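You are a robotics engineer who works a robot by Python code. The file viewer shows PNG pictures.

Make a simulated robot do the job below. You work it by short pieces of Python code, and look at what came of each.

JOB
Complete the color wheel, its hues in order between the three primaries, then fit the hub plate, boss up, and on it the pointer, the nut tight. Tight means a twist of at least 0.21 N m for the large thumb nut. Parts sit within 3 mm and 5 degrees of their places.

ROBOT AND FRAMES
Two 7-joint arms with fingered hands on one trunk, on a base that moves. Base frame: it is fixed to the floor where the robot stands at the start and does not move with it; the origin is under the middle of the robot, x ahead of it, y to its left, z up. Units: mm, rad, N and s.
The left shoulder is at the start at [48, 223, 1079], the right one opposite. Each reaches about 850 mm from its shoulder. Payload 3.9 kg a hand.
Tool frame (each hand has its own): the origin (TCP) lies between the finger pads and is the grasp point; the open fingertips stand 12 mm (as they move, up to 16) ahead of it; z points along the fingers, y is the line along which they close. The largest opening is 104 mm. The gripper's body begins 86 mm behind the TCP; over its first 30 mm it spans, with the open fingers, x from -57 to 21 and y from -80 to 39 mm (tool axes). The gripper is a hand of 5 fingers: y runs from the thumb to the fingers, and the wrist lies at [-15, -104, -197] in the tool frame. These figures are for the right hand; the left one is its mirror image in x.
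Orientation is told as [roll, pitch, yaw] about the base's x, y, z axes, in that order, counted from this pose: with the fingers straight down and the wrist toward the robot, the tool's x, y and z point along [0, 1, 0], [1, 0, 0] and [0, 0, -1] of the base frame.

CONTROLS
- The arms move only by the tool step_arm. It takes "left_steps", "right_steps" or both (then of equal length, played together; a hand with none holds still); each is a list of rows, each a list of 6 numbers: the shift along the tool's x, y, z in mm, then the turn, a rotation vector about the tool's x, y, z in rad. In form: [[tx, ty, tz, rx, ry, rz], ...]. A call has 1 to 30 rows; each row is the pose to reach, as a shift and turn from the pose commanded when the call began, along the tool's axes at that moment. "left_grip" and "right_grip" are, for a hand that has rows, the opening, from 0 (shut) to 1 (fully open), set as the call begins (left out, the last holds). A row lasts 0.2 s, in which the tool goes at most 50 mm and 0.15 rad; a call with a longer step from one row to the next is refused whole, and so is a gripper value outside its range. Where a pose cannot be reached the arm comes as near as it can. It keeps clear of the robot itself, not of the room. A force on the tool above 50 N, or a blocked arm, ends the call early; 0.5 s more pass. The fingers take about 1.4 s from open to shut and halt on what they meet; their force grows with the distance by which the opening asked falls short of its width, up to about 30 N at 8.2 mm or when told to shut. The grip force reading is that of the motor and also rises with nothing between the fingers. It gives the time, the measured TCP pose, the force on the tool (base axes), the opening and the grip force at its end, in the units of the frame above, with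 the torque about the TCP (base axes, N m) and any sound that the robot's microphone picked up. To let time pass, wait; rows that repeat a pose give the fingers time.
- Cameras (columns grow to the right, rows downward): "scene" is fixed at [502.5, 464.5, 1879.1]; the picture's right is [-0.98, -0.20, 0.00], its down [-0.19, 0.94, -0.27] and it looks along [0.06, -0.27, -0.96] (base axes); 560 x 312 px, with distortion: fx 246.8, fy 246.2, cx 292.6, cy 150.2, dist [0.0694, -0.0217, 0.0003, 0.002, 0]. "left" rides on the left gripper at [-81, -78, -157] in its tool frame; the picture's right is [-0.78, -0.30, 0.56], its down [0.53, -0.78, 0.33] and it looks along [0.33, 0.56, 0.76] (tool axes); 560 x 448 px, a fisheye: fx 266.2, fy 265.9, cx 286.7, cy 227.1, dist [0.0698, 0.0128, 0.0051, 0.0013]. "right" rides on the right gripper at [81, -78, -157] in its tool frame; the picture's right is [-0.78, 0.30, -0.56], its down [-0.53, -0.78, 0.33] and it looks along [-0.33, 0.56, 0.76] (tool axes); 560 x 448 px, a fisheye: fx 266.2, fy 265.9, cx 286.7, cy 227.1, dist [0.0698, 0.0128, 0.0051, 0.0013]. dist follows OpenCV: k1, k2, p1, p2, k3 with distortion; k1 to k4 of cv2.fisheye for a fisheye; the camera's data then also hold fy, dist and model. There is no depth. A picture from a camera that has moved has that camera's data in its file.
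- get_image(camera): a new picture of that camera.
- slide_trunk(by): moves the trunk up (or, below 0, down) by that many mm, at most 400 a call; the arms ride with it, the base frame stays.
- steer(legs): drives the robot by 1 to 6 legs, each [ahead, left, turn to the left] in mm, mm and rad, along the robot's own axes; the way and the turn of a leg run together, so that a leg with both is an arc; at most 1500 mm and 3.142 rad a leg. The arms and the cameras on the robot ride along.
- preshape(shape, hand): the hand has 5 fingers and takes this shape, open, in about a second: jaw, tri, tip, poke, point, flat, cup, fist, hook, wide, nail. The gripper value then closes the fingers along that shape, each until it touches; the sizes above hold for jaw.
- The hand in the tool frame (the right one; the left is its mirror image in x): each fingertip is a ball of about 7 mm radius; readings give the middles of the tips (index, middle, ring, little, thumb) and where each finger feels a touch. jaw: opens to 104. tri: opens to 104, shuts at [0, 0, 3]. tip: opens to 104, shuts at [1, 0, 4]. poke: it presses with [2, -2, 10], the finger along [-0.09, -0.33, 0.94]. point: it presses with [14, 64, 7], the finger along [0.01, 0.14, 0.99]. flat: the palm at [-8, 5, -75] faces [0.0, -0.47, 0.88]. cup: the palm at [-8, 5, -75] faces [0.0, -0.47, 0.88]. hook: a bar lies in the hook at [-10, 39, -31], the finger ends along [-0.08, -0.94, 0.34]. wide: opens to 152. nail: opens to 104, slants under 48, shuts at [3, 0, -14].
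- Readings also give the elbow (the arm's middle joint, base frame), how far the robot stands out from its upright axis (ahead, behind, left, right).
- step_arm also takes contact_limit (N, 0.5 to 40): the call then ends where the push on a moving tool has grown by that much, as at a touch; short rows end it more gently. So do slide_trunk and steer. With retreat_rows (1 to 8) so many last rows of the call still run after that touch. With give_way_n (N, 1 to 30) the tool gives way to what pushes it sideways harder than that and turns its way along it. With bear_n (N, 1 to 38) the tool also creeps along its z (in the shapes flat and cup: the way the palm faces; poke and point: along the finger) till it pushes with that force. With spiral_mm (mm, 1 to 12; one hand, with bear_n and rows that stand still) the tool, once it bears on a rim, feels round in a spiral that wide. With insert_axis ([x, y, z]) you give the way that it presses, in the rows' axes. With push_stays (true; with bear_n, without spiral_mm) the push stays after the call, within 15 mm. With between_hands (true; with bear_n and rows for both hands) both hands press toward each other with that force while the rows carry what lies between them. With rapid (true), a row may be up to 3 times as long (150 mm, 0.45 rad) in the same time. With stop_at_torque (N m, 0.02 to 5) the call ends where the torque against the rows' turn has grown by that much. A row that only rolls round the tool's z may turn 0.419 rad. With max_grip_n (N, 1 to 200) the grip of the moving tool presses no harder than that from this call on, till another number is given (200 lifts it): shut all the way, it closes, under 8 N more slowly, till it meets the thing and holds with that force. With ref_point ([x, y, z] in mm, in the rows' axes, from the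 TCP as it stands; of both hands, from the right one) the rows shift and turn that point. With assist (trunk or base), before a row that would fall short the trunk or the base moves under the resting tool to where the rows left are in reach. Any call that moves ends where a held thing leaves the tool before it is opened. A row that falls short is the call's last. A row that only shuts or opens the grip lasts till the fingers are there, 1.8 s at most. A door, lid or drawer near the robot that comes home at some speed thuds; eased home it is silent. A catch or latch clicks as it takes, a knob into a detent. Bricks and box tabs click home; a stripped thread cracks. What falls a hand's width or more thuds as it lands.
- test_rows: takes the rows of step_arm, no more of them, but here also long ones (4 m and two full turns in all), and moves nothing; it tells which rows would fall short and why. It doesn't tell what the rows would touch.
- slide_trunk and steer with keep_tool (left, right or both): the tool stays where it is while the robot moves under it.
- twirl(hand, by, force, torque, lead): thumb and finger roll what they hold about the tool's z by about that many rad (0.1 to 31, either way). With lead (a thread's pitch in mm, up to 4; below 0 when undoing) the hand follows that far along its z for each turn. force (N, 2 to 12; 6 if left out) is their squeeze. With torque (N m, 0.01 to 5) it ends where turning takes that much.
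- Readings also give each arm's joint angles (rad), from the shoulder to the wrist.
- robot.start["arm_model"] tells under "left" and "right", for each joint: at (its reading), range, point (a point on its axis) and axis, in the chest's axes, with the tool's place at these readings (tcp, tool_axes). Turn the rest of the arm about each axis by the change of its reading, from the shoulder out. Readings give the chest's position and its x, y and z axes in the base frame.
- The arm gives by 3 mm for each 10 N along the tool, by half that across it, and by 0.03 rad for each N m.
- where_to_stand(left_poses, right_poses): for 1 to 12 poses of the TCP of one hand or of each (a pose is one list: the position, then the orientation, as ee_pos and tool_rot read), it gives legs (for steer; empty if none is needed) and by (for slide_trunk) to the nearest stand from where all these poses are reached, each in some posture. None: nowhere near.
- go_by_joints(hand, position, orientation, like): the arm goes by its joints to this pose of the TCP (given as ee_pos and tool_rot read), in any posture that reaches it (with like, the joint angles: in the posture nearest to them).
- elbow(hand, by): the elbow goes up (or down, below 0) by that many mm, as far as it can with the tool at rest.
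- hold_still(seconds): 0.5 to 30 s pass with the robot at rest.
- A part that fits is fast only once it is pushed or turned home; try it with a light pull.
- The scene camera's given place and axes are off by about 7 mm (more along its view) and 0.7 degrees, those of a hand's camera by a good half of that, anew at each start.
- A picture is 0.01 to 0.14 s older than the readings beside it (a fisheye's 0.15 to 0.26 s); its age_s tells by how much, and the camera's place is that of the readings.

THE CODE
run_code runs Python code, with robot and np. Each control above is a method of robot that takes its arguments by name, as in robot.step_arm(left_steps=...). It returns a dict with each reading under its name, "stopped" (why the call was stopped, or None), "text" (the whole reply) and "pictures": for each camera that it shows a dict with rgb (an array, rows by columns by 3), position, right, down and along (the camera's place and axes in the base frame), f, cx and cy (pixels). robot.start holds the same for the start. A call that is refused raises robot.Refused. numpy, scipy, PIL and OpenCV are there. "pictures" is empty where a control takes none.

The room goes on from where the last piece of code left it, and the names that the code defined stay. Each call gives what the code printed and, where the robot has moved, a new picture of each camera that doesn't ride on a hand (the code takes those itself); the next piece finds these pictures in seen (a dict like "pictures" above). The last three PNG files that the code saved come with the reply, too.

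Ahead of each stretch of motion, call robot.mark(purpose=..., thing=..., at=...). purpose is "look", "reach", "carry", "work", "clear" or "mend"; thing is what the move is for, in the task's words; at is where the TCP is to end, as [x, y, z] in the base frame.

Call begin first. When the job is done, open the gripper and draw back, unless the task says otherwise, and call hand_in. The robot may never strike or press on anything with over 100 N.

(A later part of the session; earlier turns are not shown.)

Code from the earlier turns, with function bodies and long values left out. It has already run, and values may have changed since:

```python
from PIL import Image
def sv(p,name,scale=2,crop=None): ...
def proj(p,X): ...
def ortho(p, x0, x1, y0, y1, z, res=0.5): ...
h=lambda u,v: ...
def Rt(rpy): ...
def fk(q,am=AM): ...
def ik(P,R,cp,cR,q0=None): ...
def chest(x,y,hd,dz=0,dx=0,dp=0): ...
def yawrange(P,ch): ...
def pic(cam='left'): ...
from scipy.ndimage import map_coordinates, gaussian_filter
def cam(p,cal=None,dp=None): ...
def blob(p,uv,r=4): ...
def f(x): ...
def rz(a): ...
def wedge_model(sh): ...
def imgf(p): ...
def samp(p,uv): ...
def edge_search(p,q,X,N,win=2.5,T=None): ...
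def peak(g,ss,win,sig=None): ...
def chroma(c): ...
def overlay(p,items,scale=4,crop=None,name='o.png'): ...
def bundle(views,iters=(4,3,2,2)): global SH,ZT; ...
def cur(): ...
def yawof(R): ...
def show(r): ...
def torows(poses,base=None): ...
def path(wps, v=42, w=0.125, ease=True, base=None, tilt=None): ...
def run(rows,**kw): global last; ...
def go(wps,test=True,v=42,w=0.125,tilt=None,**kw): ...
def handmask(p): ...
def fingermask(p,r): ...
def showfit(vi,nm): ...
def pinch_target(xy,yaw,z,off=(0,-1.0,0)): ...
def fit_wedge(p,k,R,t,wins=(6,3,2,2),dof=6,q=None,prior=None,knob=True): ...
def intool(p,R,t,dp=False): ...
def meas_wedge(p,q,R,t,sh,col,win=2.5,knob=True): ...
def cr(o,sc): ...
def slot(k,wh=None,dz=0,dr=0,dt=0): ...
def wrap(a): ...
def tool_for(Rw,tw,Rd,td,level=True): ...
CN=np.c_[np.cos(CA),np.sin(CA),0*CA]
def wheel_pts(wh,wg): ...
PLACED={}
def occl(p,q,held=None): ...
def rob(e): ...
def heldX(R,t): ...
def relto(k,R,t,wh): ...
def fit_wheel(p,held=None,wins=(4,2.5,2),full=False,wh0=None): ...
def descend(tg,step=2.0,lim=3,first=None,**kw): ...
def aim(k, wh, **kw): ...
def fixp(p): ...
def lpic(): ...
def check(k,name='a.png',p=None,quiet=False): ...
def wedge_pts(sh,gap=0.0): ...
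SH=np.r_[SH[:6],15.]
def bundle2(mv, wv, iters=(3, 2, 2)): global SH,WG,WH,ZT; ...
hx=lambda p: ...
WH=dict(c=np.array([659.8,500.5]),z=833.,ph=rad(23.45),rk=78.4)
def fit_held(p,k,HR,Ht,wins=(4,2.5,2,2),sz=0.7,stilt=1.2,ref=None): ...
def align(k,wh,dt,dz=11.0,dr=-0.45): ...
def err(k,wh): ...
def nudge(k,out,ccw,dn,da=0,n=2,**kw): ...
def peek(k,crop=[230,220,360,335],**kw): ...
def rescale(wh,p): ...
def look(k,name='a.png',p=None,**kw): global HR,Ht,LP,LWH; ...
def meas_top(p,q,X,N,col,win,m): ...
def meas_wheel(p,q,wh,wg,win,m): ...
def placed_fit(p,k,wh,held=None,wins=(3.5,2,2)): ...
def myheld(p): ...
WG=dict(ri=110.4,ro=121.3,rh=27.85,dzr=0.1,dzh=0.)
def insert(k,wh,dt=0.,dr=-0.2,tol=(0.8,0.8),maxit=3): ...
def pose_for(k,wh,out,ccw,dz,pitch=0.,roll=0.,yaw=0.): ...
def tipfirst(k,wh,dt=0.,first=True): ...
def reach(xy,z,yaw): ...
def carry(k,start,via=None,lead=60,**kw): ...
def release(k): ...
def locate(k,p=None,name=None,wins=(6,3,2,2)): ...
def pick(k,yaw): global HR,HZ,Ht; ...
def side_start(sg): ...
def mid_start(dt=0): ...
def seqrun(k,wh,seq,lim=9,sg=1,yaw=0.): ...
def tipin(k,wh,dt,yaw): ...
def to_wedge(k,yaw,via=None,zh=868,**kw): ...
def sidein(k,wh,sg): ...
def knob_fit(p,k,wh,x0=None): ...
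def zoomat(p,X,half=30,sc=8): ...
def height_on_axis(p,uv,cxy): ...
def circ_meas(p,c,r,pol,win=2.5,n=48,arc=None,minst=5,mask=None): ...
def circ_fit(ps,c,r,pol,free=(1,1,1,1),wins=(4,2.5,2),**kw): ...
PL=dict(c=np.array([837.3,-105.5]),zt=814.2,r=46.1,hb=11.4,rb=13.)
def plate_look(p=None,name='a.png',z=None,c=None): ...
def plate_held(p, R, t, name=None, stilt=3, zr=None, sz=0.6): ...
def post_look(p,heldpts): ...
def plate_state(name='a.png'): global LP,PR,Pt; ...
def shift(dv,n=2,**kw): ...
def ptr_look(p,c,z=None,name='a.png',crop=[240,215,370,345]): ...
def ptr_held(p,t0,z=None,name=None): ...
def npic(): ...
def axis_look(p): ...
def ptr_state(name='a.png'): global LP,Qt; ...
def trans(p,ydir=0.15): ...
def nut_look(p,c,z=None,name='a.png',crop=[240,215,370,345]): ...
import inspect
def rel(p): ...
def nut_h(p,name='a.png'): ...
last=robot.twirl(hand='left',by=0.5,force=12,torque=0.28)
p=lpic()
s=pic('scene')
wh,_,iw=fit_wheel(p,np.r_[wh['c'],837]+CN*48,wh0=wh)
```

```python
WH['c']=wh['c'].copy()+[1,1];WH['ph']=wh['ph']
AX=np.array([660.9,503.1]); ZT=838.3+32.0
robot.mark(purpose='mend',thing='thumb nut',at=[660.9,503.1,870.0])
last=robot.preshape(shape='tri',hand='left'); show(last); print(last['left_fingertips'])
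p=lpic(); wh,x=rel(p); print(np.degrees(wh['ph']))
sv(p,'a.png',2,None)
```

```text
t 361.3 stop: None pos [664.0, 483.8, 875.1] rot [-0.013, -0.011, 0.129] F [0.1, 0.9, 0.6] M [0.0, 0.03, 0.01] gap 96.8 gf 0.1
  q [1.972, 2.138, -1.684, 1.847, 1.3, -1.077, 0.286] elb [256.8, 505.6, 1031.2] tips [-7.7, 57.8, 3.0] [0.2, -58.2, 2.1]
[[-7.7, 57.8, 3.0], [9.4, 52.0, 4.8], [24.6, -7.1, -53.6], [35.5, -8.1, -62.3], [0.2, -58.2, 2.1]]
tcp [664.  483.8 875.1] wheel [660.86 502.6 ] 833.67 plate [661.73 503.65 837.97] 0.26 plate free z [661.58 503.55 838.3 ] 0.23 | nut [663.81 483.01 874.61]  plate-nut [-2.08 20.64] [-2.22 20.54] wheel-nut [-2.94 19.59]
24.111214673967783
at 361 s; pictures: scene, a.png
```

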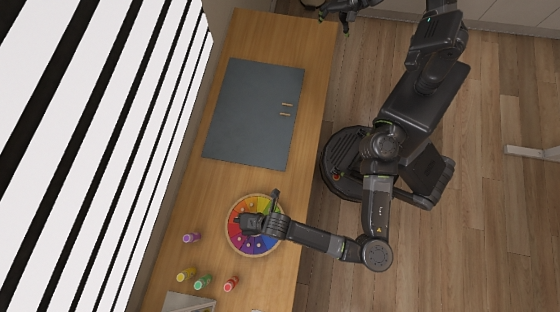

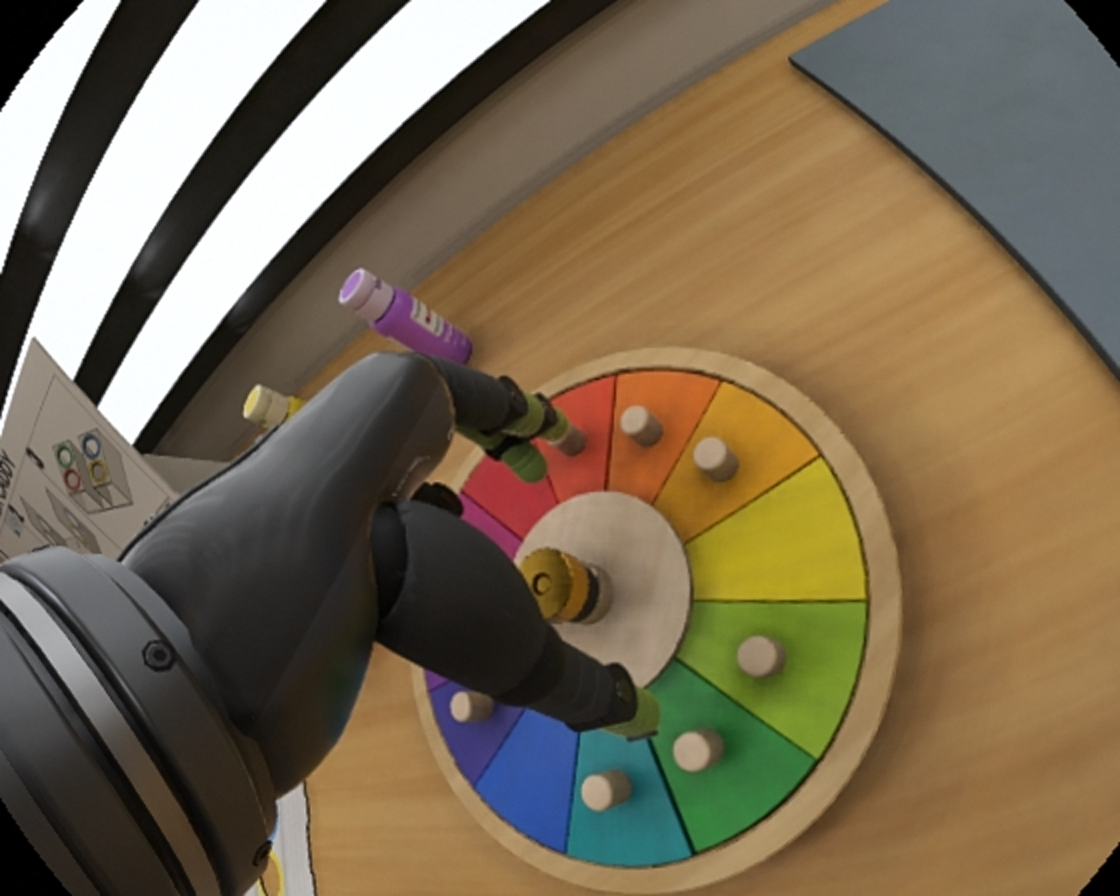

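```python
WH['ph']=np.radians(23.8);WH['c']=np.array([661.3,503.0])
p=lpic(); wh,x=rel(p); print(np.degrees(wh['ph']))
AX=x[:2].copy(); zt=x[2]+32.0
yw=0.08
tg=np.r_[AX,zt-0.3]-Rt([0,0,yw])@np.array([0.5,0.6,0])
print(tg)
robot.mark(purpose='mend',thing='thumb nut',at=tg.round(1).tolist())
rows=path([[tg[0],tg[1]-3,tg[2]+3,yw],[*tg,yw]],v=7)
print(len(rows))
r=run(rows+[rows[-1]],left_grip=0.42,contact_limit=4)
print(last['left_fingertips'])
p=lpic(); p=lpic(); o,wh=nut_h(p,'b.png'); print(np.degrees(wh['ph']))
sv(p,'a.png',6,[215,200,375,360])
```

```text
tcp [664.  483.8 875.1] wheel [660.86 502.61] 833.68 plate [661.72 503.65 837.98] 0.25 plate free z [661.58 503.56 838.29] 0.23 | nut [663.81 483.01 874.61]  plate-nut [-2.09 20.64] [-2.23 20.55] wheel-nut [-2.94 19.6 ]
24.09421107855915
[661.15734343 503.10630319 869.68352477]
6
t 363.2 stop: None pos [659.1, 504.3, 869.5] rot [0.002, -0.001, 0.082] F [0.3, 0.4, -0.4] M [0.01, -0.04, -0.02] gap 43.4 gf 0.0
  q [1.965, 2.143, -1.688, 1.777, 1.361, -1.058, 0.15] elb [255.5, 506.2, 1033.6] tips [-8.8, 28.9, 4.2] [0.4, -30.2, 2.5]
  > left joints allow a turn about the tool's z of: [2.443, -1.92]
[[-8.8, 28.9, 4.2], [8.5, 28.7, 4.3], [24.6, -7.1, -53.6], [35.5, -8.1, -62.3], [0.4, -30.2, 2.5]]
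tcp [659.1 504.3 869.5] wheel [659.48 503.34] 834.38 plate [660.25 504.19 838.68] 0.28 plate free z [660.23 504.17 838.75] 0.28 | nut [658.86 503.53 869.  ]  plate-nut [1.39 0.66] [1.37 0.64] wheel-nut [ 0.62 -0.19]
  top over plate 31.07 side miss 0.37 in tool [ 0.   0.8 -0.3]
  top over plate 33.11 side miss 0.18 in tool [-0.3  1.3 -2.4]
24.006863430888178
at 363 s; pictures: scene, b.png, a.png
```

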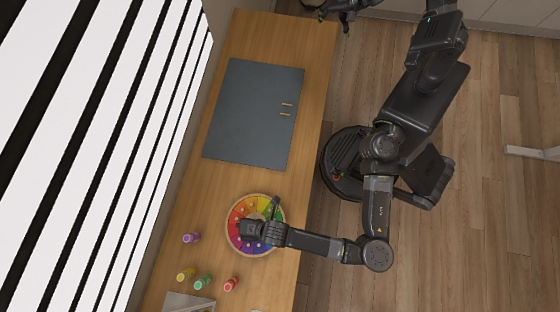

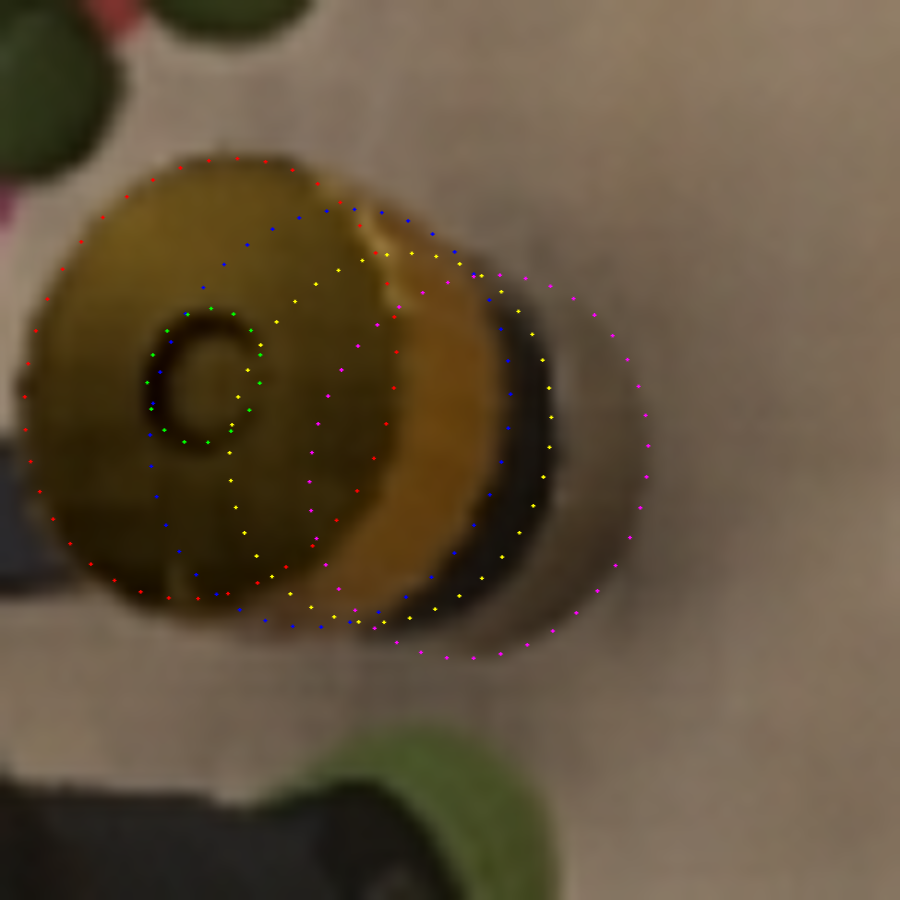

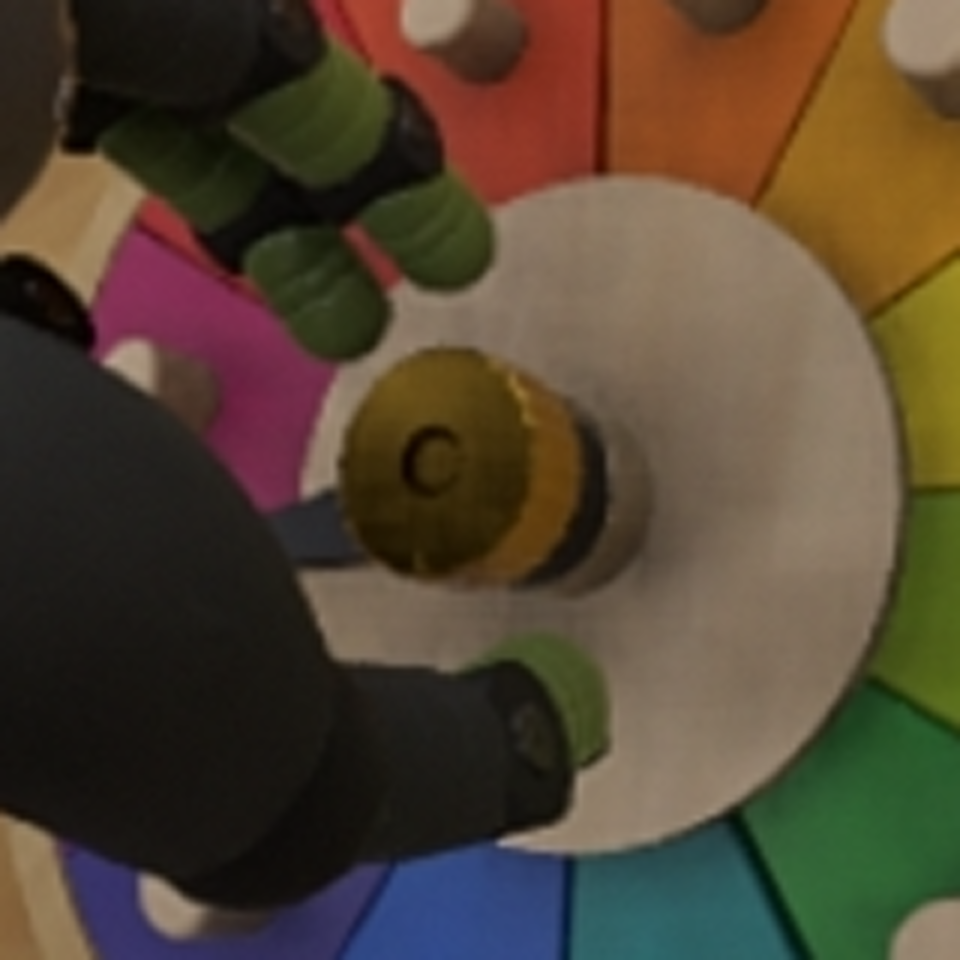

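```python
robot.mark(purpose='work',thing='thumb nut',at=cur()[0].round(1).tolist())
r=run([[0,0,0,0,0,0]],left_grip=0,max_grip_n=26)
print(last['left_fingertips'])
p=lpic();p=lpic(); wh,x=rel(p); print(np.degrees(wh['ph']), Rt(p['rpy']).T@(np.r_[x[:2],x[2]+32]-p['tcp']))
pg=p
sv(p,'a.png',6,[215,200,375,360])
```

```text
t 365.0 stop: None pos [660.8, 503.4, 869.0] rot [0.002, -0.001, 0.081] F [0.6, -2.8, 0.6] M [-0.02, -0.01, 0.01] gap 17.4 gf 25.7
  q [1.965, 2.143, -1.689, 1.778, 1.361, -1.056, 0.152] elb [255.5, 506.2, 1033.6] tips [-9.4, 14.2, 3.7] [-0.8, -18.2, 3.0]
  > left_mean force: [0.47, -0.78, -0.03]
  > left_touch: [[-6.8, 9.9, 4.1], [8.2, 12.1, 4.0], -, -, [0.9, -14.6, 3.6]]
  > left joints allow a turn about the tool's z of: [2.443, -1.92]
[[-9.4, 14.2, 3.7], [10.4, 16.1, 3.8], [24.8, -7.8, -59.7], [35.5, -7.9, -66.0], [-0.8, -18.2, 3.0]]
tcp [660.8 503.4 869. ] wheel [660.74 503.69] 834.2 plate [661.52 504.48 838.5 ] 0.36 plate free z [661.54 504.51 838.39] 0.35 | nut [660.56 502.63 868.5 ]  plate-nut [0.96 1.85] [0.98 1.88] wheel-nut [0.18 1.06]
24.03632333467424 [ 1.02159426  0.8056023  -1.50113964]
at 365 s; pictures: scene, a.png
```

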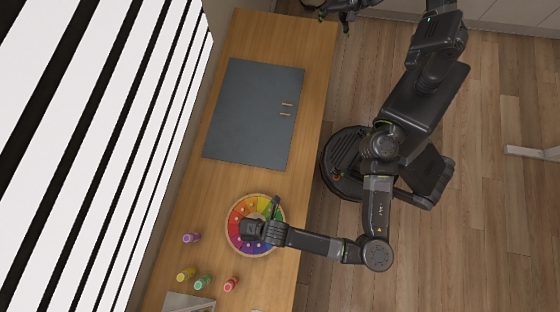

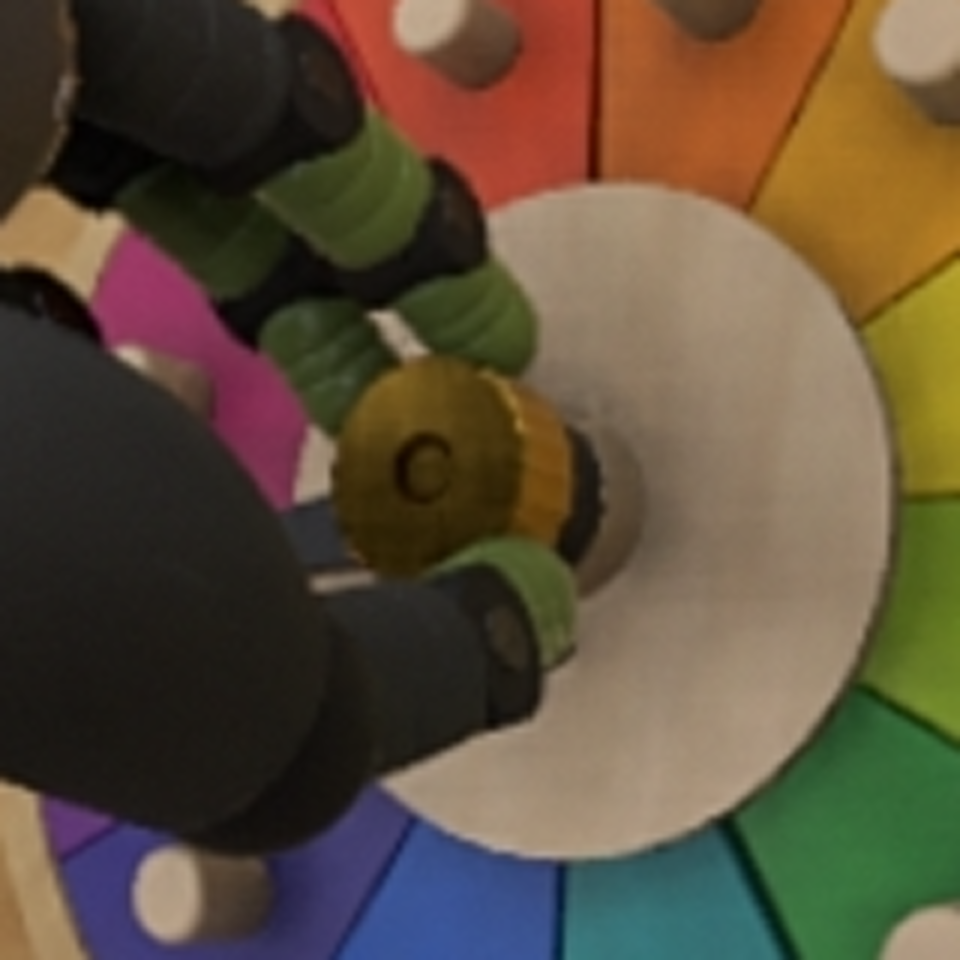

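```python
r=run([[0,0,0,0,0,0.025*(i+1)] for i in range(16)],stop_at_torque=0.27,ref_point=[0.8,0.3,0])
print({k:last[k] for k in last if 'moment' in k or 'sound' in k})
p=lpic();p=lpic(); wh,x=rel(p); print(np.degrees(wh['ph']), Rt(p['rpy']).T@(np.r_[x[:2],x[2]+32]-p['tcp']))
sv(p,'a.png',6,[215,200,375,360])
```

```text
t 370.9 stop: None pos [660.4, 504.5, 869.3] rot [-0.006, 0.003, -0.305] F [-0.9, -2.0, -2.3] M [0.01, -0.04, 0.27] gap 14.6 gf 26.2
  q [2.046, 2.103, -1.717, 1.602, 1.66, -1.136, -0.428] elb [268.3, 502.6, 1024.6] tips [-10.4, 15.0, 4.8] [0.4, -17.7, 2.9]
  > left_touch: [[-8.2, 10.3, 5.7], [7.7, 10.2, 2.6], -, -, [0.8, -13.9, 2.5]]
  > left joints allow a turn about the tool's z of: [1.745, -2.269]
{'left_moment': [0.01, -0.04, 0.27], 'right_moment': [-0.01, 0.02, 0.02]}
tcp [660.4 504.5 869.3] wheel [660.15 503.8 ] 834.0 plate [661.17 504.24 838.3 ] 0.46 plate free z [661.24 504.28 838.05] 0.45 | nut [659.89 503.87 868.81]  plate-nut [1.28 0.37] [1.36 0.41] wheel-nut [ 0.26 -0.07]
23.774436396990186 [-0.02033276  0.80559537 -1.00631969]
at 371 s; pictures: scene, a.png
```

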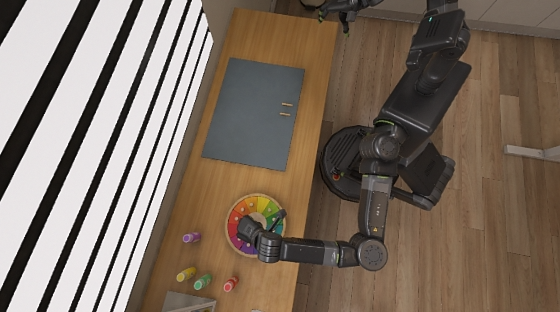

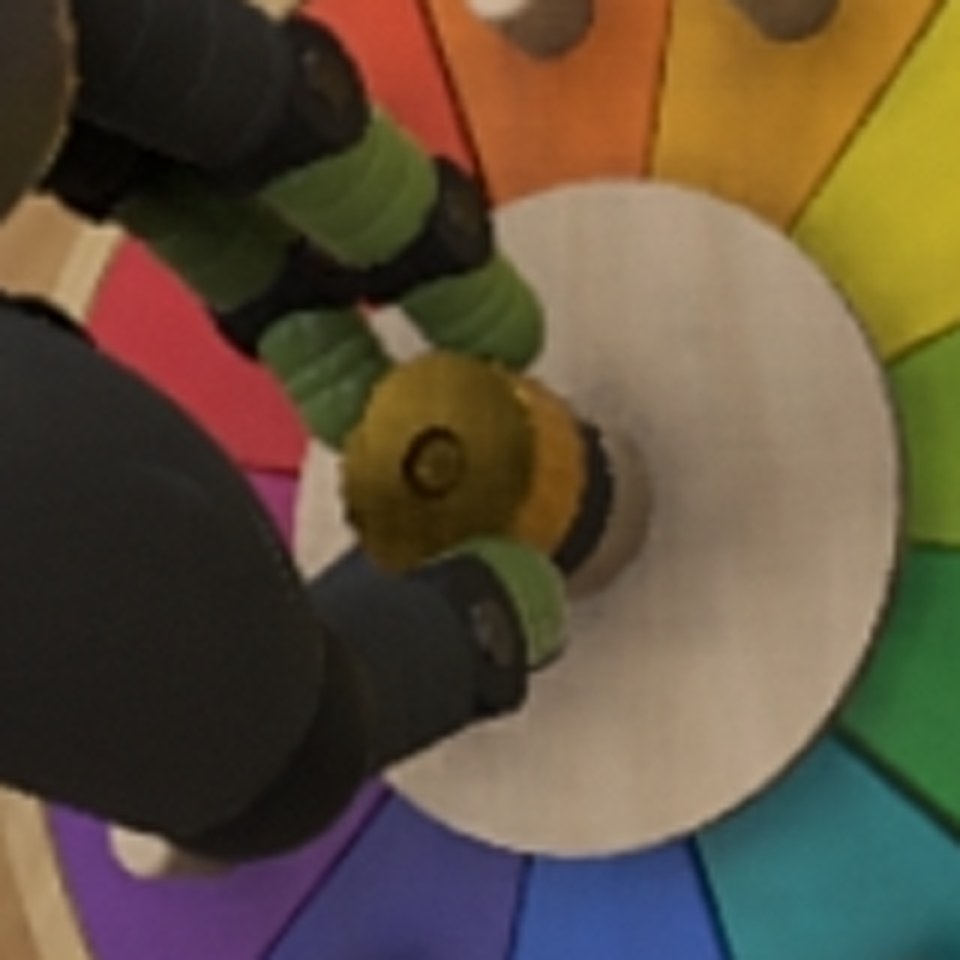

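```python
g=robot.get_image(camera='left'); print([k for k in g.keys()])
ms=[]
if 'left_moment' in g:
    for i in range(12):
        g=robot.get_image(camera='left'); ms.append(g['left_moment'])
    print(np.array(ms)[:,2], np.mean(ms,0))
else:
    last=robot.hold_still(seconds=1.0); show(last); print(last['text'][:500])
```

```text
['stopped', 'text', 'taken', 'pictures']
t 371.9 stop: None pos [660.5, 504.5, 869.3] rot [-0.004, 0.004, -0.305] F [-1.4, 0.0, -2.4] M [-0.03, -0.03, 0.24] gap 14.6 gf 25.7
  q [2.046, 2.103, -1.717, 1.604, 1.66, -1.136, -0.428] elb [268.3, 502.6, 1024.6] tips [-10.4, 15.0, 4.8] [0.4, -17.7, 2.9]
  > left_mean force: [-1.69, -1.29, -2.68]
  > left_touch: [[-8.0, 10.9, 5.5], [8.2, 10.7, 3.4], -, -, [1.2, -13.9, 1.6]]
time_s: 371.9
left_ee_pos: [660.5, 504.5, 869.3]
left_tool_rot: [-0.004, 0.004, -0.305]
left_force: [-1.4, 0.0, -2.4]
left_mean force: [-1.69, -1.29, -2.68]
left_moment: [-0.03, -0.03, 0.24]
left_finger_gap: 14.6
left_finger_force: 25.7
left_shape: tri
left_fingertips: [[-10.4, 15.0, 4.8], [10.4, 14.4, 3.5], [25.4, -3.4, -65.6], [37.2, -6.0, -69.9], [0.4, -17.7, 2.9]]
left_touch: [[-8.0, 10.9, 5.5], [8.2, 10.7, 3.4], -, -, [1.2, -13.9, 1.6]]
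left_joint angles: [2.046, 2.103, -1.717, 1.604, 1.66,
at 372 s; pictures: scene
```

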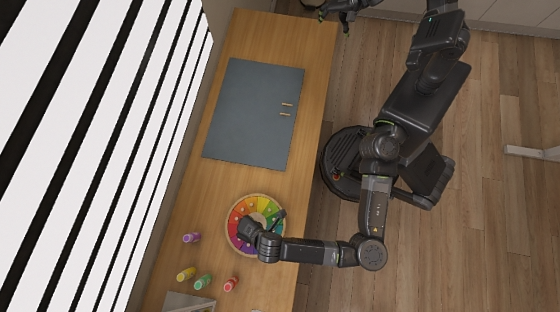

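```python
pk=p
r=run([[0,0,0,0,0,0.025*(i+1)] for i in range(12)],stop_at_torque=0.07,ref_point=[0.3,0.5,0])
print({k:last[k] for k in last if 'moment' in k or 'sound' in k})
p=lpic();p=lpic(); wh,x=rel(p); print(np.degrees(wh['ph']), Rt(p['rpy']).T@(np.r_[x[:2],x[2]+32]-p['tcp']))
sv(p,'a.png',6,[215,200,375,360])
```

```text
t 375.5 stop: None pos [657.9, 503.5, 869.8] rot [-0.004, 0.005, -0.621] F [-5.0, -3.0, -2.5] M [-0.02, -0.06, -0.05] gap 14.0 gf 25.8
  q [2.121, 2.037, -1.752, 1.443, 1.827, -1.293, -0.831] elb [293.2, 503.6, 1020.5] tips [-7.8, 5.8, 2.4] [2.0, -17.3, 1.8]
  > left_touch: [[-2.7, 5.0, 2.2], [7.8, 12.4, 3.7], -, -, [3.0, -12.0, 2.3]]
  > left joints allow a turn about the tool's z of: [1.745, -2.618]
{'left_moment': [-0.02, -0.06, -0.05], 'right_moment': [-0.02, 0.03, 0.02]}
tcp [657.9 503.5 869.8] wheel [662.64 511.09] 834.22 plate [663.87 511.07 838.52] 0.41 plate free z [664.01 511.1  838.17] 0.37 | nut [657.22 503.06 869.3 ]  plate-nut [6.66 8.01] [6.79 8.04] wheel-nut [5.43 8.03]
24.260441182564225 [ 9.63353817  0.44857225 -0.76126871]
at 376 s; pictures: scene, a.png
```

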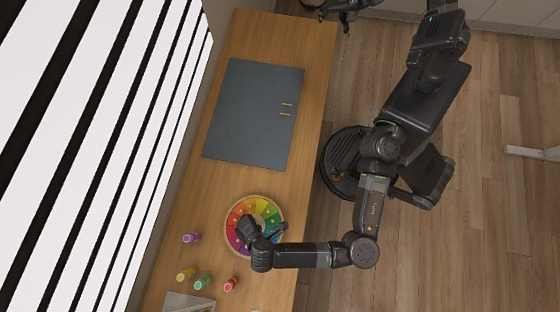

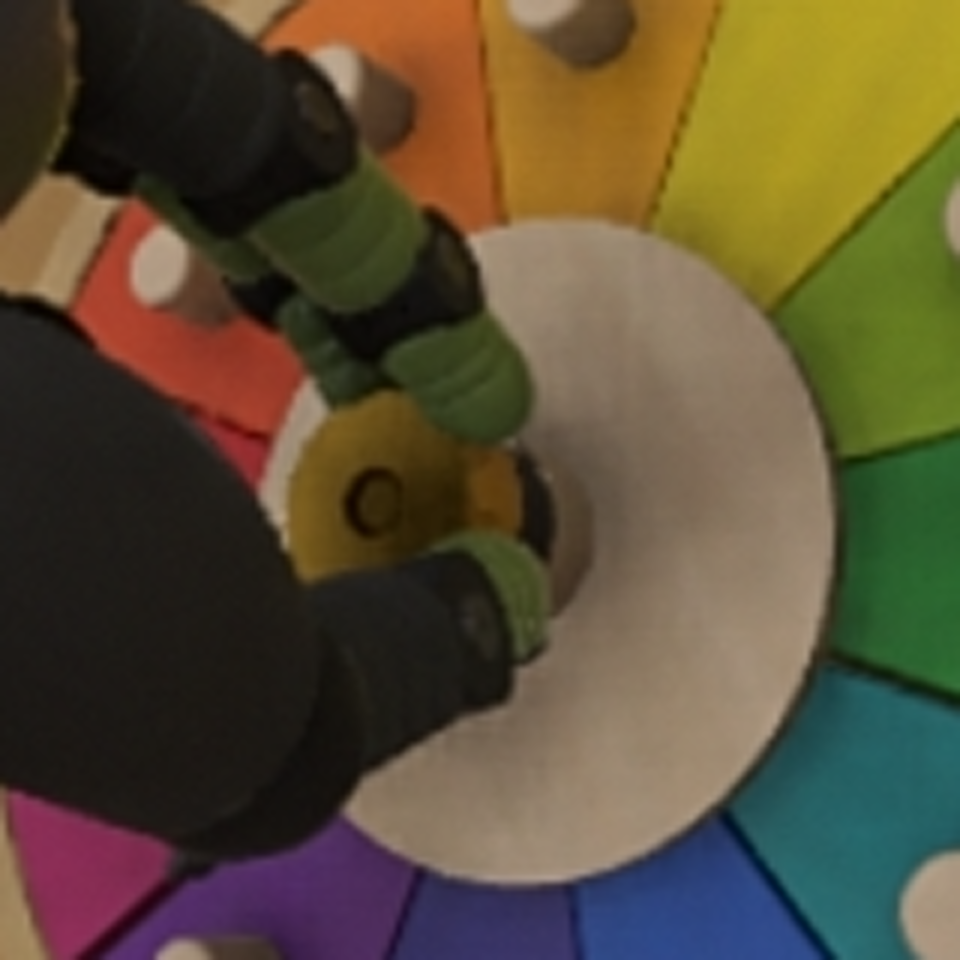

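```python
print([l for l in last['text'].split('\n') if 'sound' in l or 'heard' in l])
p0,Rb=cur();y0=yawof(Rb)
end=[p0[0]-6,p0[1]+8,935]
robot.mark(purpose='clear',thing='thumb nut',at=np.round(end,1).tolist())
rows=[[0,0,0,0,0,0]]*3+path([[p0[0],p0[1],p0[2]+20,y0],[*end,-0.5]],v=25)
r=run(rows,left_grip=0.6)
p=lpic();p=lpic()
WH['c']=np.array([663,511.]);WH['ph']=np.radians(24.2)
wh,x=rel(p); print(np.degrees(wh['ph']))
sv(p,'a.png',2,None)
sv(p,'b.png',4,[225,175,485,435])
```

```text
[]
t 379.4 stop: None pos [653.9, 512.0, 935.6] rot [0.0, 0.002, -0.5] F [-0.2, 0.2, 0.2] M [0.03, -0.02, -0.05] gap 62.5 gf 0.1
  q [2.058, 2.032, -1.522, 1.487, 1.758, -1.4, -0.634] elb [291.5, 506.3, 1033.8] tips [-7.5, 38.5, 4.5] [-0.2, -38.5, 2.9]
  > left joints allow a turn about the tool's z of: [1.047, -2.269]
tcp [653.9 512.  935.6] wheel [661.89 517.11] 836.63 plate [662.92 517.04 840.93] 0.36 plate free z [663.24 517.09 840.16] 0.26 | nut [653.28 511.49 935.1 ]  plate-nut [9.64 5.55] [9.96 5.6 ] wheel-nut [8.61 5.62]
24.874058288672543
at 379 s; pictures: scene, a.png, b.png
```

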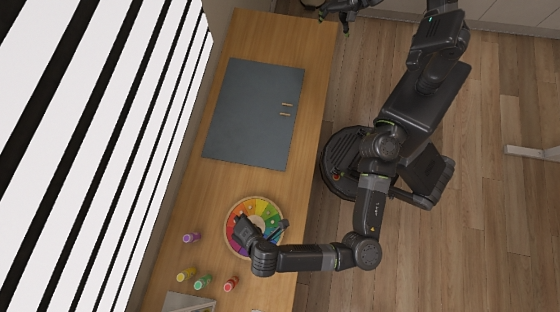

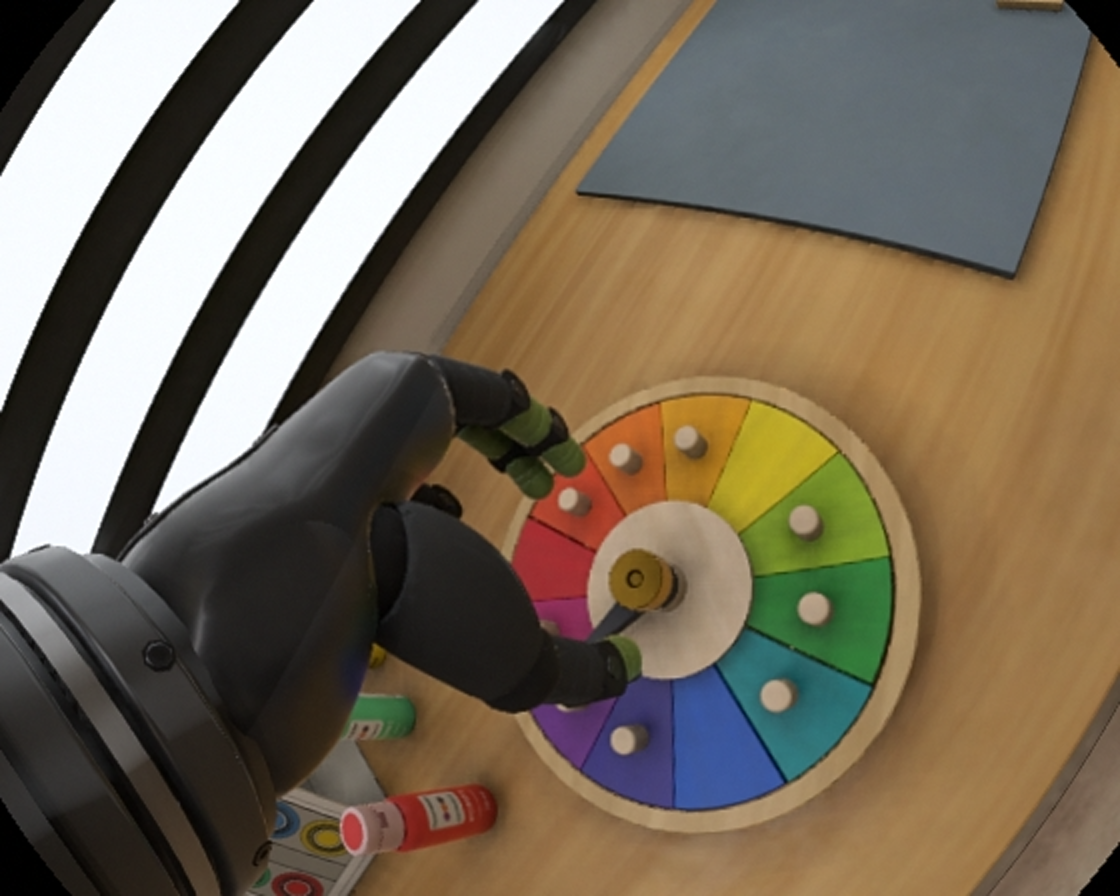

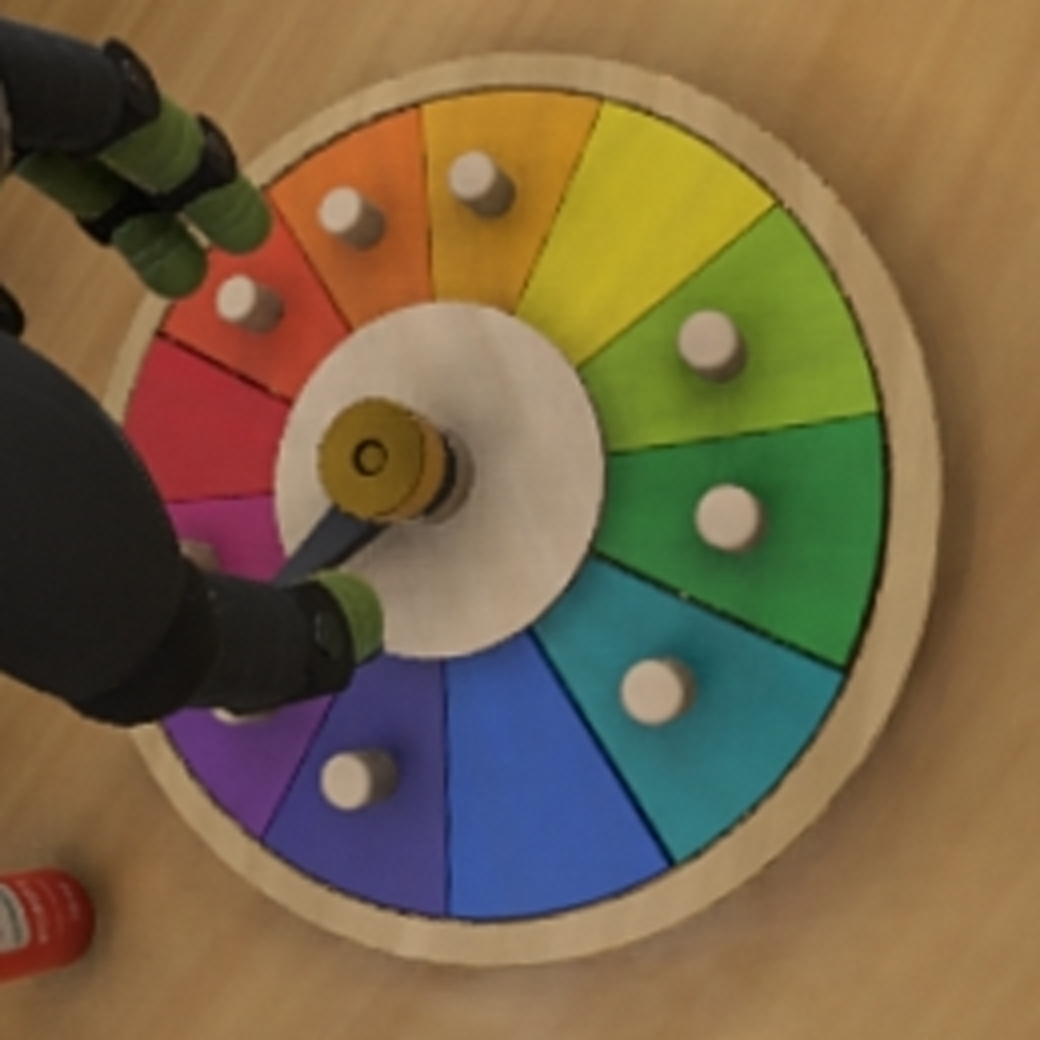

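```python
WH['c']=wh['c'].copy();WH['ph']=wh['ph']
w2,iw=post_look(p,np.r_[WH['c'],837]+CN*48)
o,_=nut_h(p,'c.png')
pfin=p
end=[545,340,1010]
robot.mark(purpose='clear',thing='color wheel',at=end)
r=go([[625,470,975,-0.48],[*end,-0.413]],left_grip=1.0)
s=pic('scene'); sv(s,'a.png',8,[200,175,310,280]); sv(s,'b.png',2,None)
p=lpic(); sv(p,'c.png',2,None)
```

```text
wheel [663.47 517.63] 836.6 24.87 269 0.76 knob shift [[-0.5, -2.3], [-0.6, -0.1], [-0.7, -1.2], [0.1, 0.1], [0.2, -1.3], [0.8, -1.0], [0.5, -0.6]]
tcp [653.9 512.  935.6] wheel [661.9  517.08] 836.64 plate [662.91 517.05 840.94] 0.36 plate free z [663.24 517.09 840.16] 0.25 | nut [653.28 511.49 935.1 ]  plate-nut [9.63 5.56] [9.96 5.6 ] wheel-nut [8.62 5.59]
  top over plate 74.25 side miss 2.76 in tool [ 7.   7.8 21.2]
  top over plate 73.31 side miss 1.97 in tool [ 7.6  7.2 22.1]
t 381.3 stop: None pos [545.2, 340.8, 1009.1] rot [0.006, -0.003, -0.411] F [0.1, -0.3, -0.4] M [-0.01, -0.03, -0.03] gap 100.0 gf 0.0
  q [2.059, 2.189, -1.197, 2.258, 1.777, -1.564, 0.098] elb [239.1, 501.6, 1023.3] tips [-9.0, 59.4, 2.6] [-0.1, -59.7, 1.5]
  > left joints allow a turn about the tool's z of: [1.745, -3.142]
at 381 s; pictures: scene, a.png, b.png, c.png
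```

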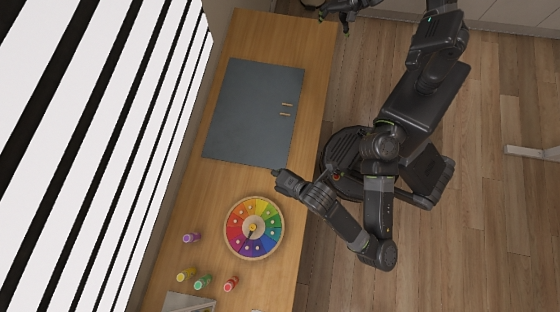

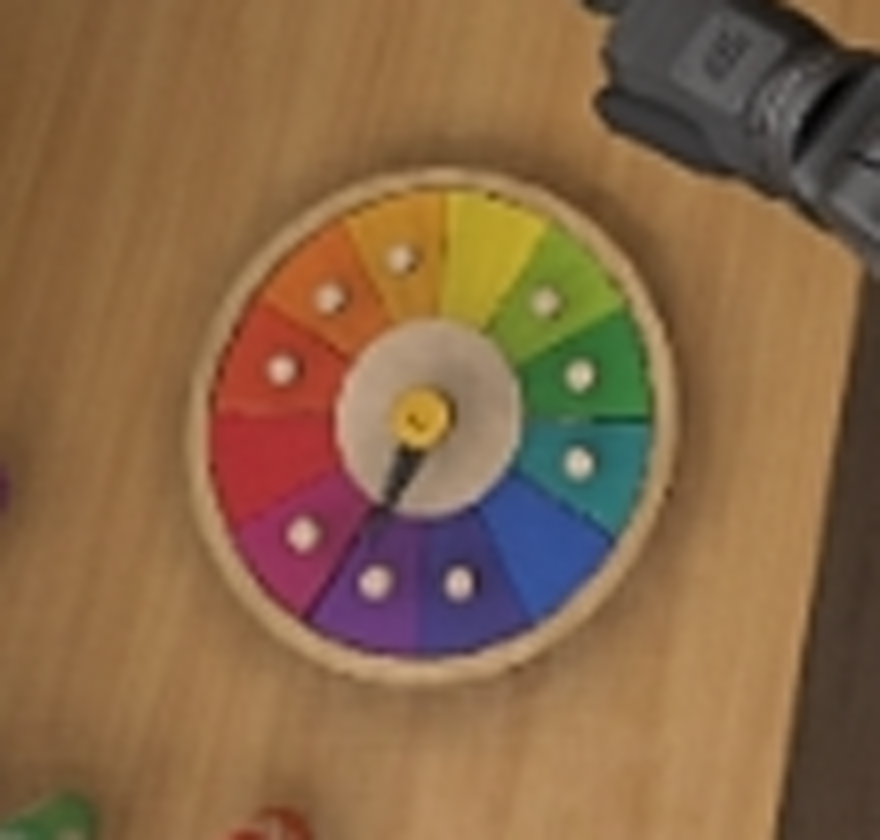

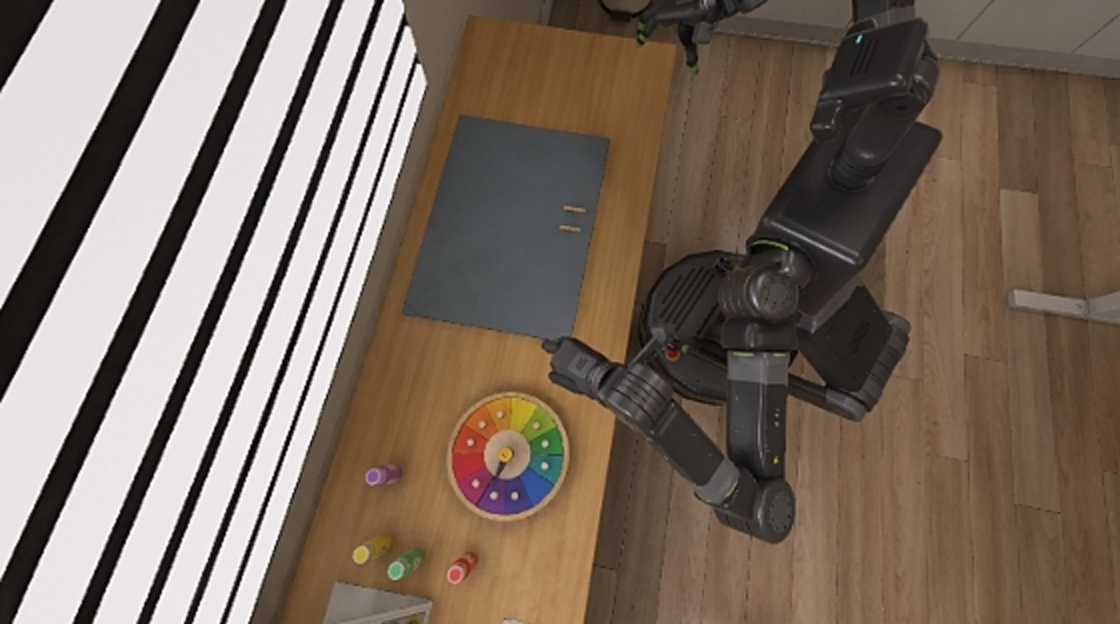

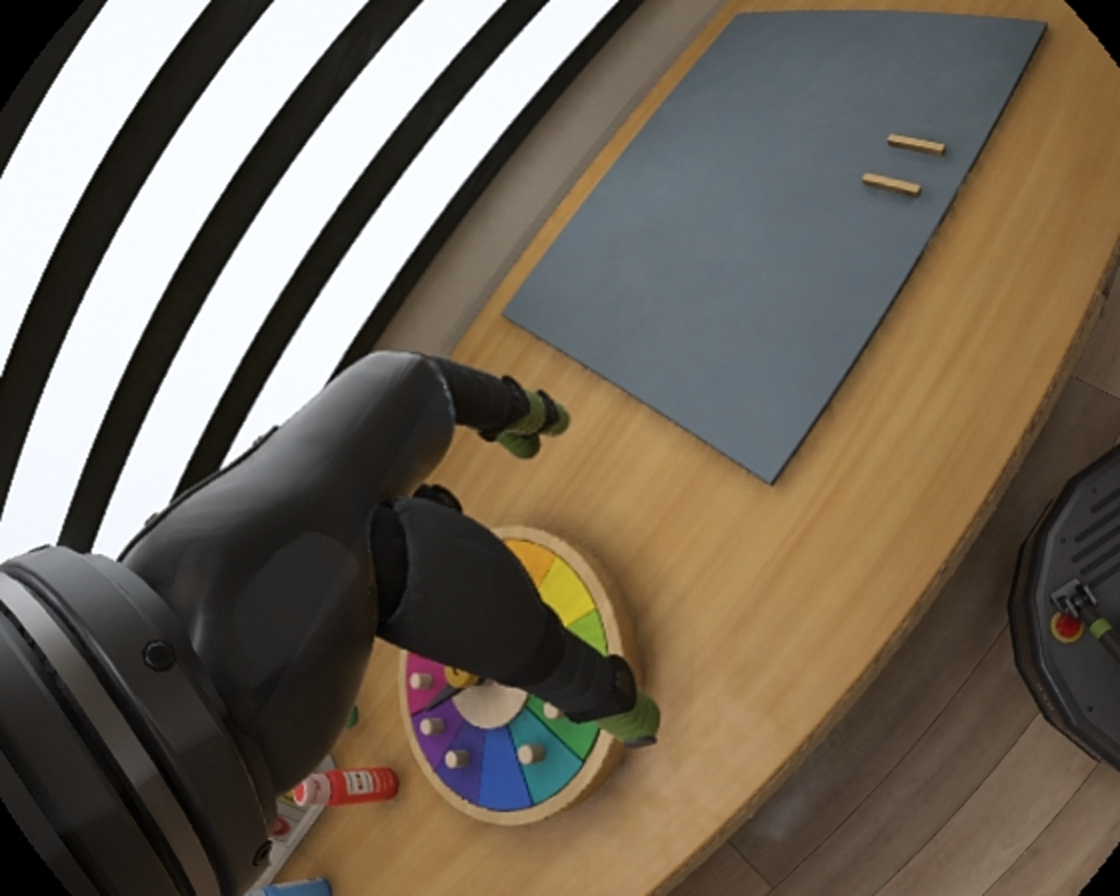

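```python
print({k:np.round(v,1).tolist() for k,v in PLACED.items()})
for nm,pp in (('final',pfin),('before twist',pg)):
    w0=dict(WH); 
    if nm!='final': w0['c']=np.array([660.7,503.7]); w0['ph']=np.radians(24)
    wh,_,iw=fit_wheel(pp,np.r_[w0['c'],837]+CN*48,wh0=w0)
    x,n,rms=circ_fit([pp],[*wh['c'],wh['z']+4.3],PL['r'],1,free=(1,1,1,0),wins=(4,2,2),n=72)
    print(nm,wh,x.round(1))
    for k in PLACED:
        v=knob_fit(pp,k,wh)
        if v is not None and v[1]>=10: print('  ',k,np.round(v[0],1),v[1:])
    if nm=='final':
        q=cam(pp);a=x[:2];z=x[2]
        overlay(pp,[(proj(q,np.r_[a,z+31.7]+CN[::3]*13.2),(255,0,0)),(proj(q,np.r_[a,z+18.4]+CN[::3]*13.2),(0,0,255)),(proj(q,np.r_[a,z+31.7]+CN[::8]*4.05),(0,255,0)),(proj(q,np.r_[a,z]+CN[::3]*13),(255,0,255))],14,crop=[292,260,356,324],name='a.png')
```

```text
{'RO': [-1.1, 0.5, 0.0], 'YO': [0.3, -0.8, 0.0], 'O': [-1.3, -0.6, 0.0], 'YG': [0.3, 0.7, 0.0], 'BG': [0.1, -0.6, 0.0], 'G': [-0.6, 0.2, 0.0], 'RV': [0.4, -0.9, 0.0], 'BV': [0.2, 0.7, 0.0], 'V': [0.1, 1.4, 0.0]}
final {'c': array([661.89642124, 517.0777497 ]), 'z': np.float64(836.6432924581628), 'ph': np.float64(0.43410061669472694), 'rk': 77.9, 'tl': array([ 1.02358157, -1.19493812])} [663.2 517.1 840.2  46.1]
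   RO [-1.6 -1.9] (12,)
   YO [ 0.1 -1.5] (16,)
   O [-1.3 -2. ] (16,)
   YG [0.2 0.7] (16,)
   BG [-0.2  0.8] (16,)
   G [-0.8  1.4] (16,)
   BV [-0.6  0.6] (16,)
before twist {'c': array([660.65890875, 503.68064156]), 'z': np.float64(834.1024776501741), 'ph': np.float64(0.4209284518526563), 'rk': 77.9, 'tl': array([-2.60786516,  0.22129716])} [661.5 504.5 838.4  46.1]
   RO [-1.2  0.5] (16,)
   YO [-0.7 -0.5] (16,)
   O [-1.5 -0.5] (16,)
   YG [-0.2  0. ] (16,)
   BG [ 0.4 -0.5] (16,)
   G [-0.8  0.4] (16,)
at 381 s; pictures: a.png
```

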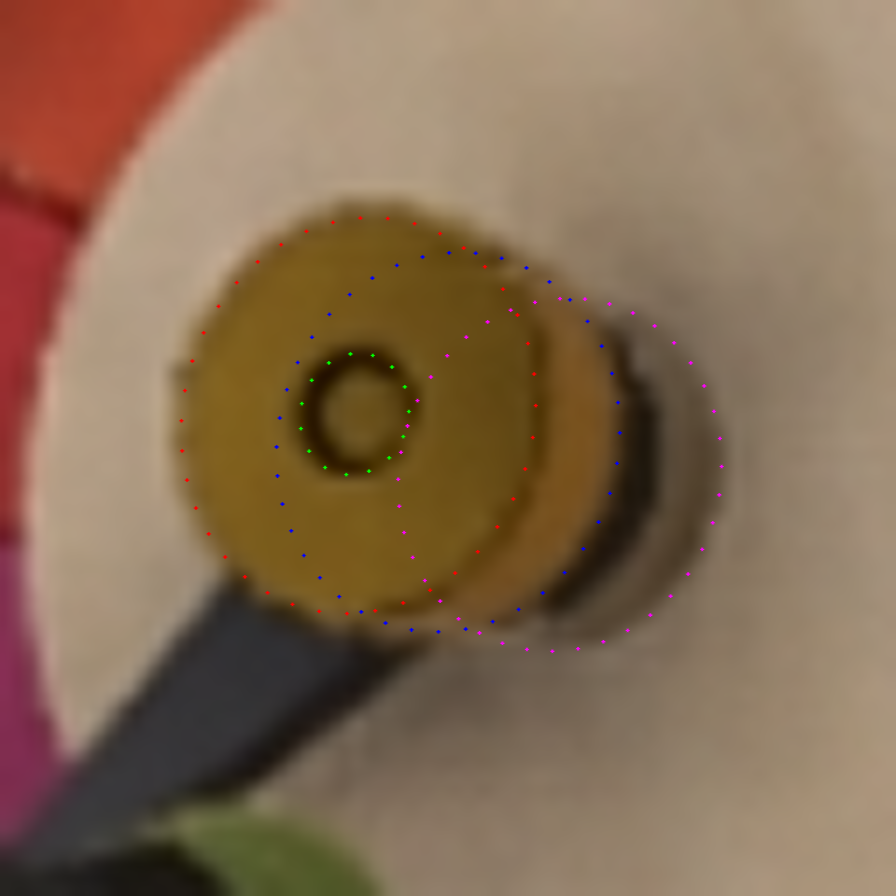

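```python
print(SH,WG)
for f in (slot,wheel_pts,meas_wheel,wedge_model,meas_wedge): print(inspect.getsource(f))
def rectify(p,wh,R=130,s=4,z=None):
    q=cam(p);g=np.arange(-R*s,R*s)/s;U,V=np.meshgrid(g,-g);c,s_=np.cos(wh['ph']),np.sin(wh['ph'])
    X=np.c_[wh['c'][0]+(c*U-s_*V).ravel(),wh['c'][1]+(s_*U+c*V).ravel(),np.full(U.size,wh['z'] if z is None else z)]
    u=proj(q,X);im=np.stack([map_coordinates(p['rgb'][:,:,i].astype(float),[u[:,1],u[:,0]],order=3) for i in range(3)],1).reshape(*U.shape,3)
    return np.clip(im,0,255).astype(np.uint8)
zs=WH['z'];WH['z']=836.5
whf,_,iw=fit_wheel(pfin,np.r_[WH['c'],840]+CN*48);print(whf,iw['rms'])
WH['z']=zs
from PIL import Image
Image.fromarray(rectify(pfin,whf)).save('a.png')
```

```text
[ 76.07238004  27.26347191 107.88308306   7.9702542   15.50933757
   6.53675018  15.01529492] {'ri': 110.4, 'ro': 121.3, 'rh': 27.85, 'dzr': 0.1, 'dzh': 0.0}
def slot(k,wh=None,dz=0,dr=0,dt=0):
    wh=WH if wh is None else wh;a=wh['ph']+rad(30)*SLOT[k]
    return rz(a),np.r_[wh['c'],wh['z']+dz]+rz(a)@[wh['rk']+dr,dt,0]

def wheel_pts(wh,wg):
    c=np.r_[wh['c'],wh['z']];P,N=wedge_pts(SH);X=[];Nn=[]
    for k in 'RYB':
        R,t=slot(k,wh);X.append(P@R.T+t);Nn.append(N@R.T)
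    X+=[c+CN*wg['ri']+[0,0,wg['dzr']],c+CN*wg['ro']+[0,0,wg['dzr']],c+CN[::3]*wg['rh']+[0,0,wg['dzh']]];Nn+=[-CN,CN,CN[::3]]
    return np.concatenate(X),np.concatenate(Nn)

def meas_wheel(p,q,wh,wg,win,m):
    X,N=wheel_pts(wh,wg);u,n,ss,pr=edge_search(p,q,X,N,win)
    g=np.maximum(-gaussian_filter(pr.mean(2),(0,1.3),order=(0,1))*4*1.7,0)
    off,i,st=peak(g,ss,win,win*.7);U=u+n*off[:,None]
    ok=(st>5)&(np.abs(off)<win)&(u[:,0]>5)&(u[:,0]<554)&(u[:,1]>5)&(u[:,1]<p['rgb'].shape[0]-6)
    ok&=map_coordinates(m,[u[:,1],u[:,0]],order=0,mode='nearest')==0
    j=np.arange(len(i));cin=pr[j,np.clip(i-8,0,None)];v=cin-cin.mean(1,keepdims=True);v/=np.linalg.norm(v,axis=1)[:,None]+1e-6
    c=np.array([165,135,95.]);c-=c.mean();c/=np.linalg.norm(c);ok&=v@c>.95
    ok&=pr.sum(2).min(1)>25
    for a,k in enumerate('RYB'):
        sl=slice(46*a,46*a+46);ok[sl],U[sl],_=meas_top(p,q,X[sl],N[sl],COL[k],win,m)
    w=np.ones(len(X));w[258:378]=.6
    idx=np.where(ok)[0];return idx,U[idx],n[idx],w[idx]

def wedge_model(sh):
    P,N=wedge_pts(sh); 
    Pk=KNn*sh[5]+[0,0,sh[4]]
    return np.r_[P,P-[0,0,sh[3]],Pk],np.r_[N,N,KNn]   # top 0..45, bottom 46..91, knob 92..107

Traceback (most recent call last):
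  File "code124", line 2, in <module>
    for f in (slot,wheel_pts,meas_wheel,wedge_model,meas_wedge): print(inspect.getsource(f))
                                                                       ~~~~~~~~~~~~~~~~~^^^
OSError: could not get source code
at 381 s; pictures: none, as the robot has not moved
```

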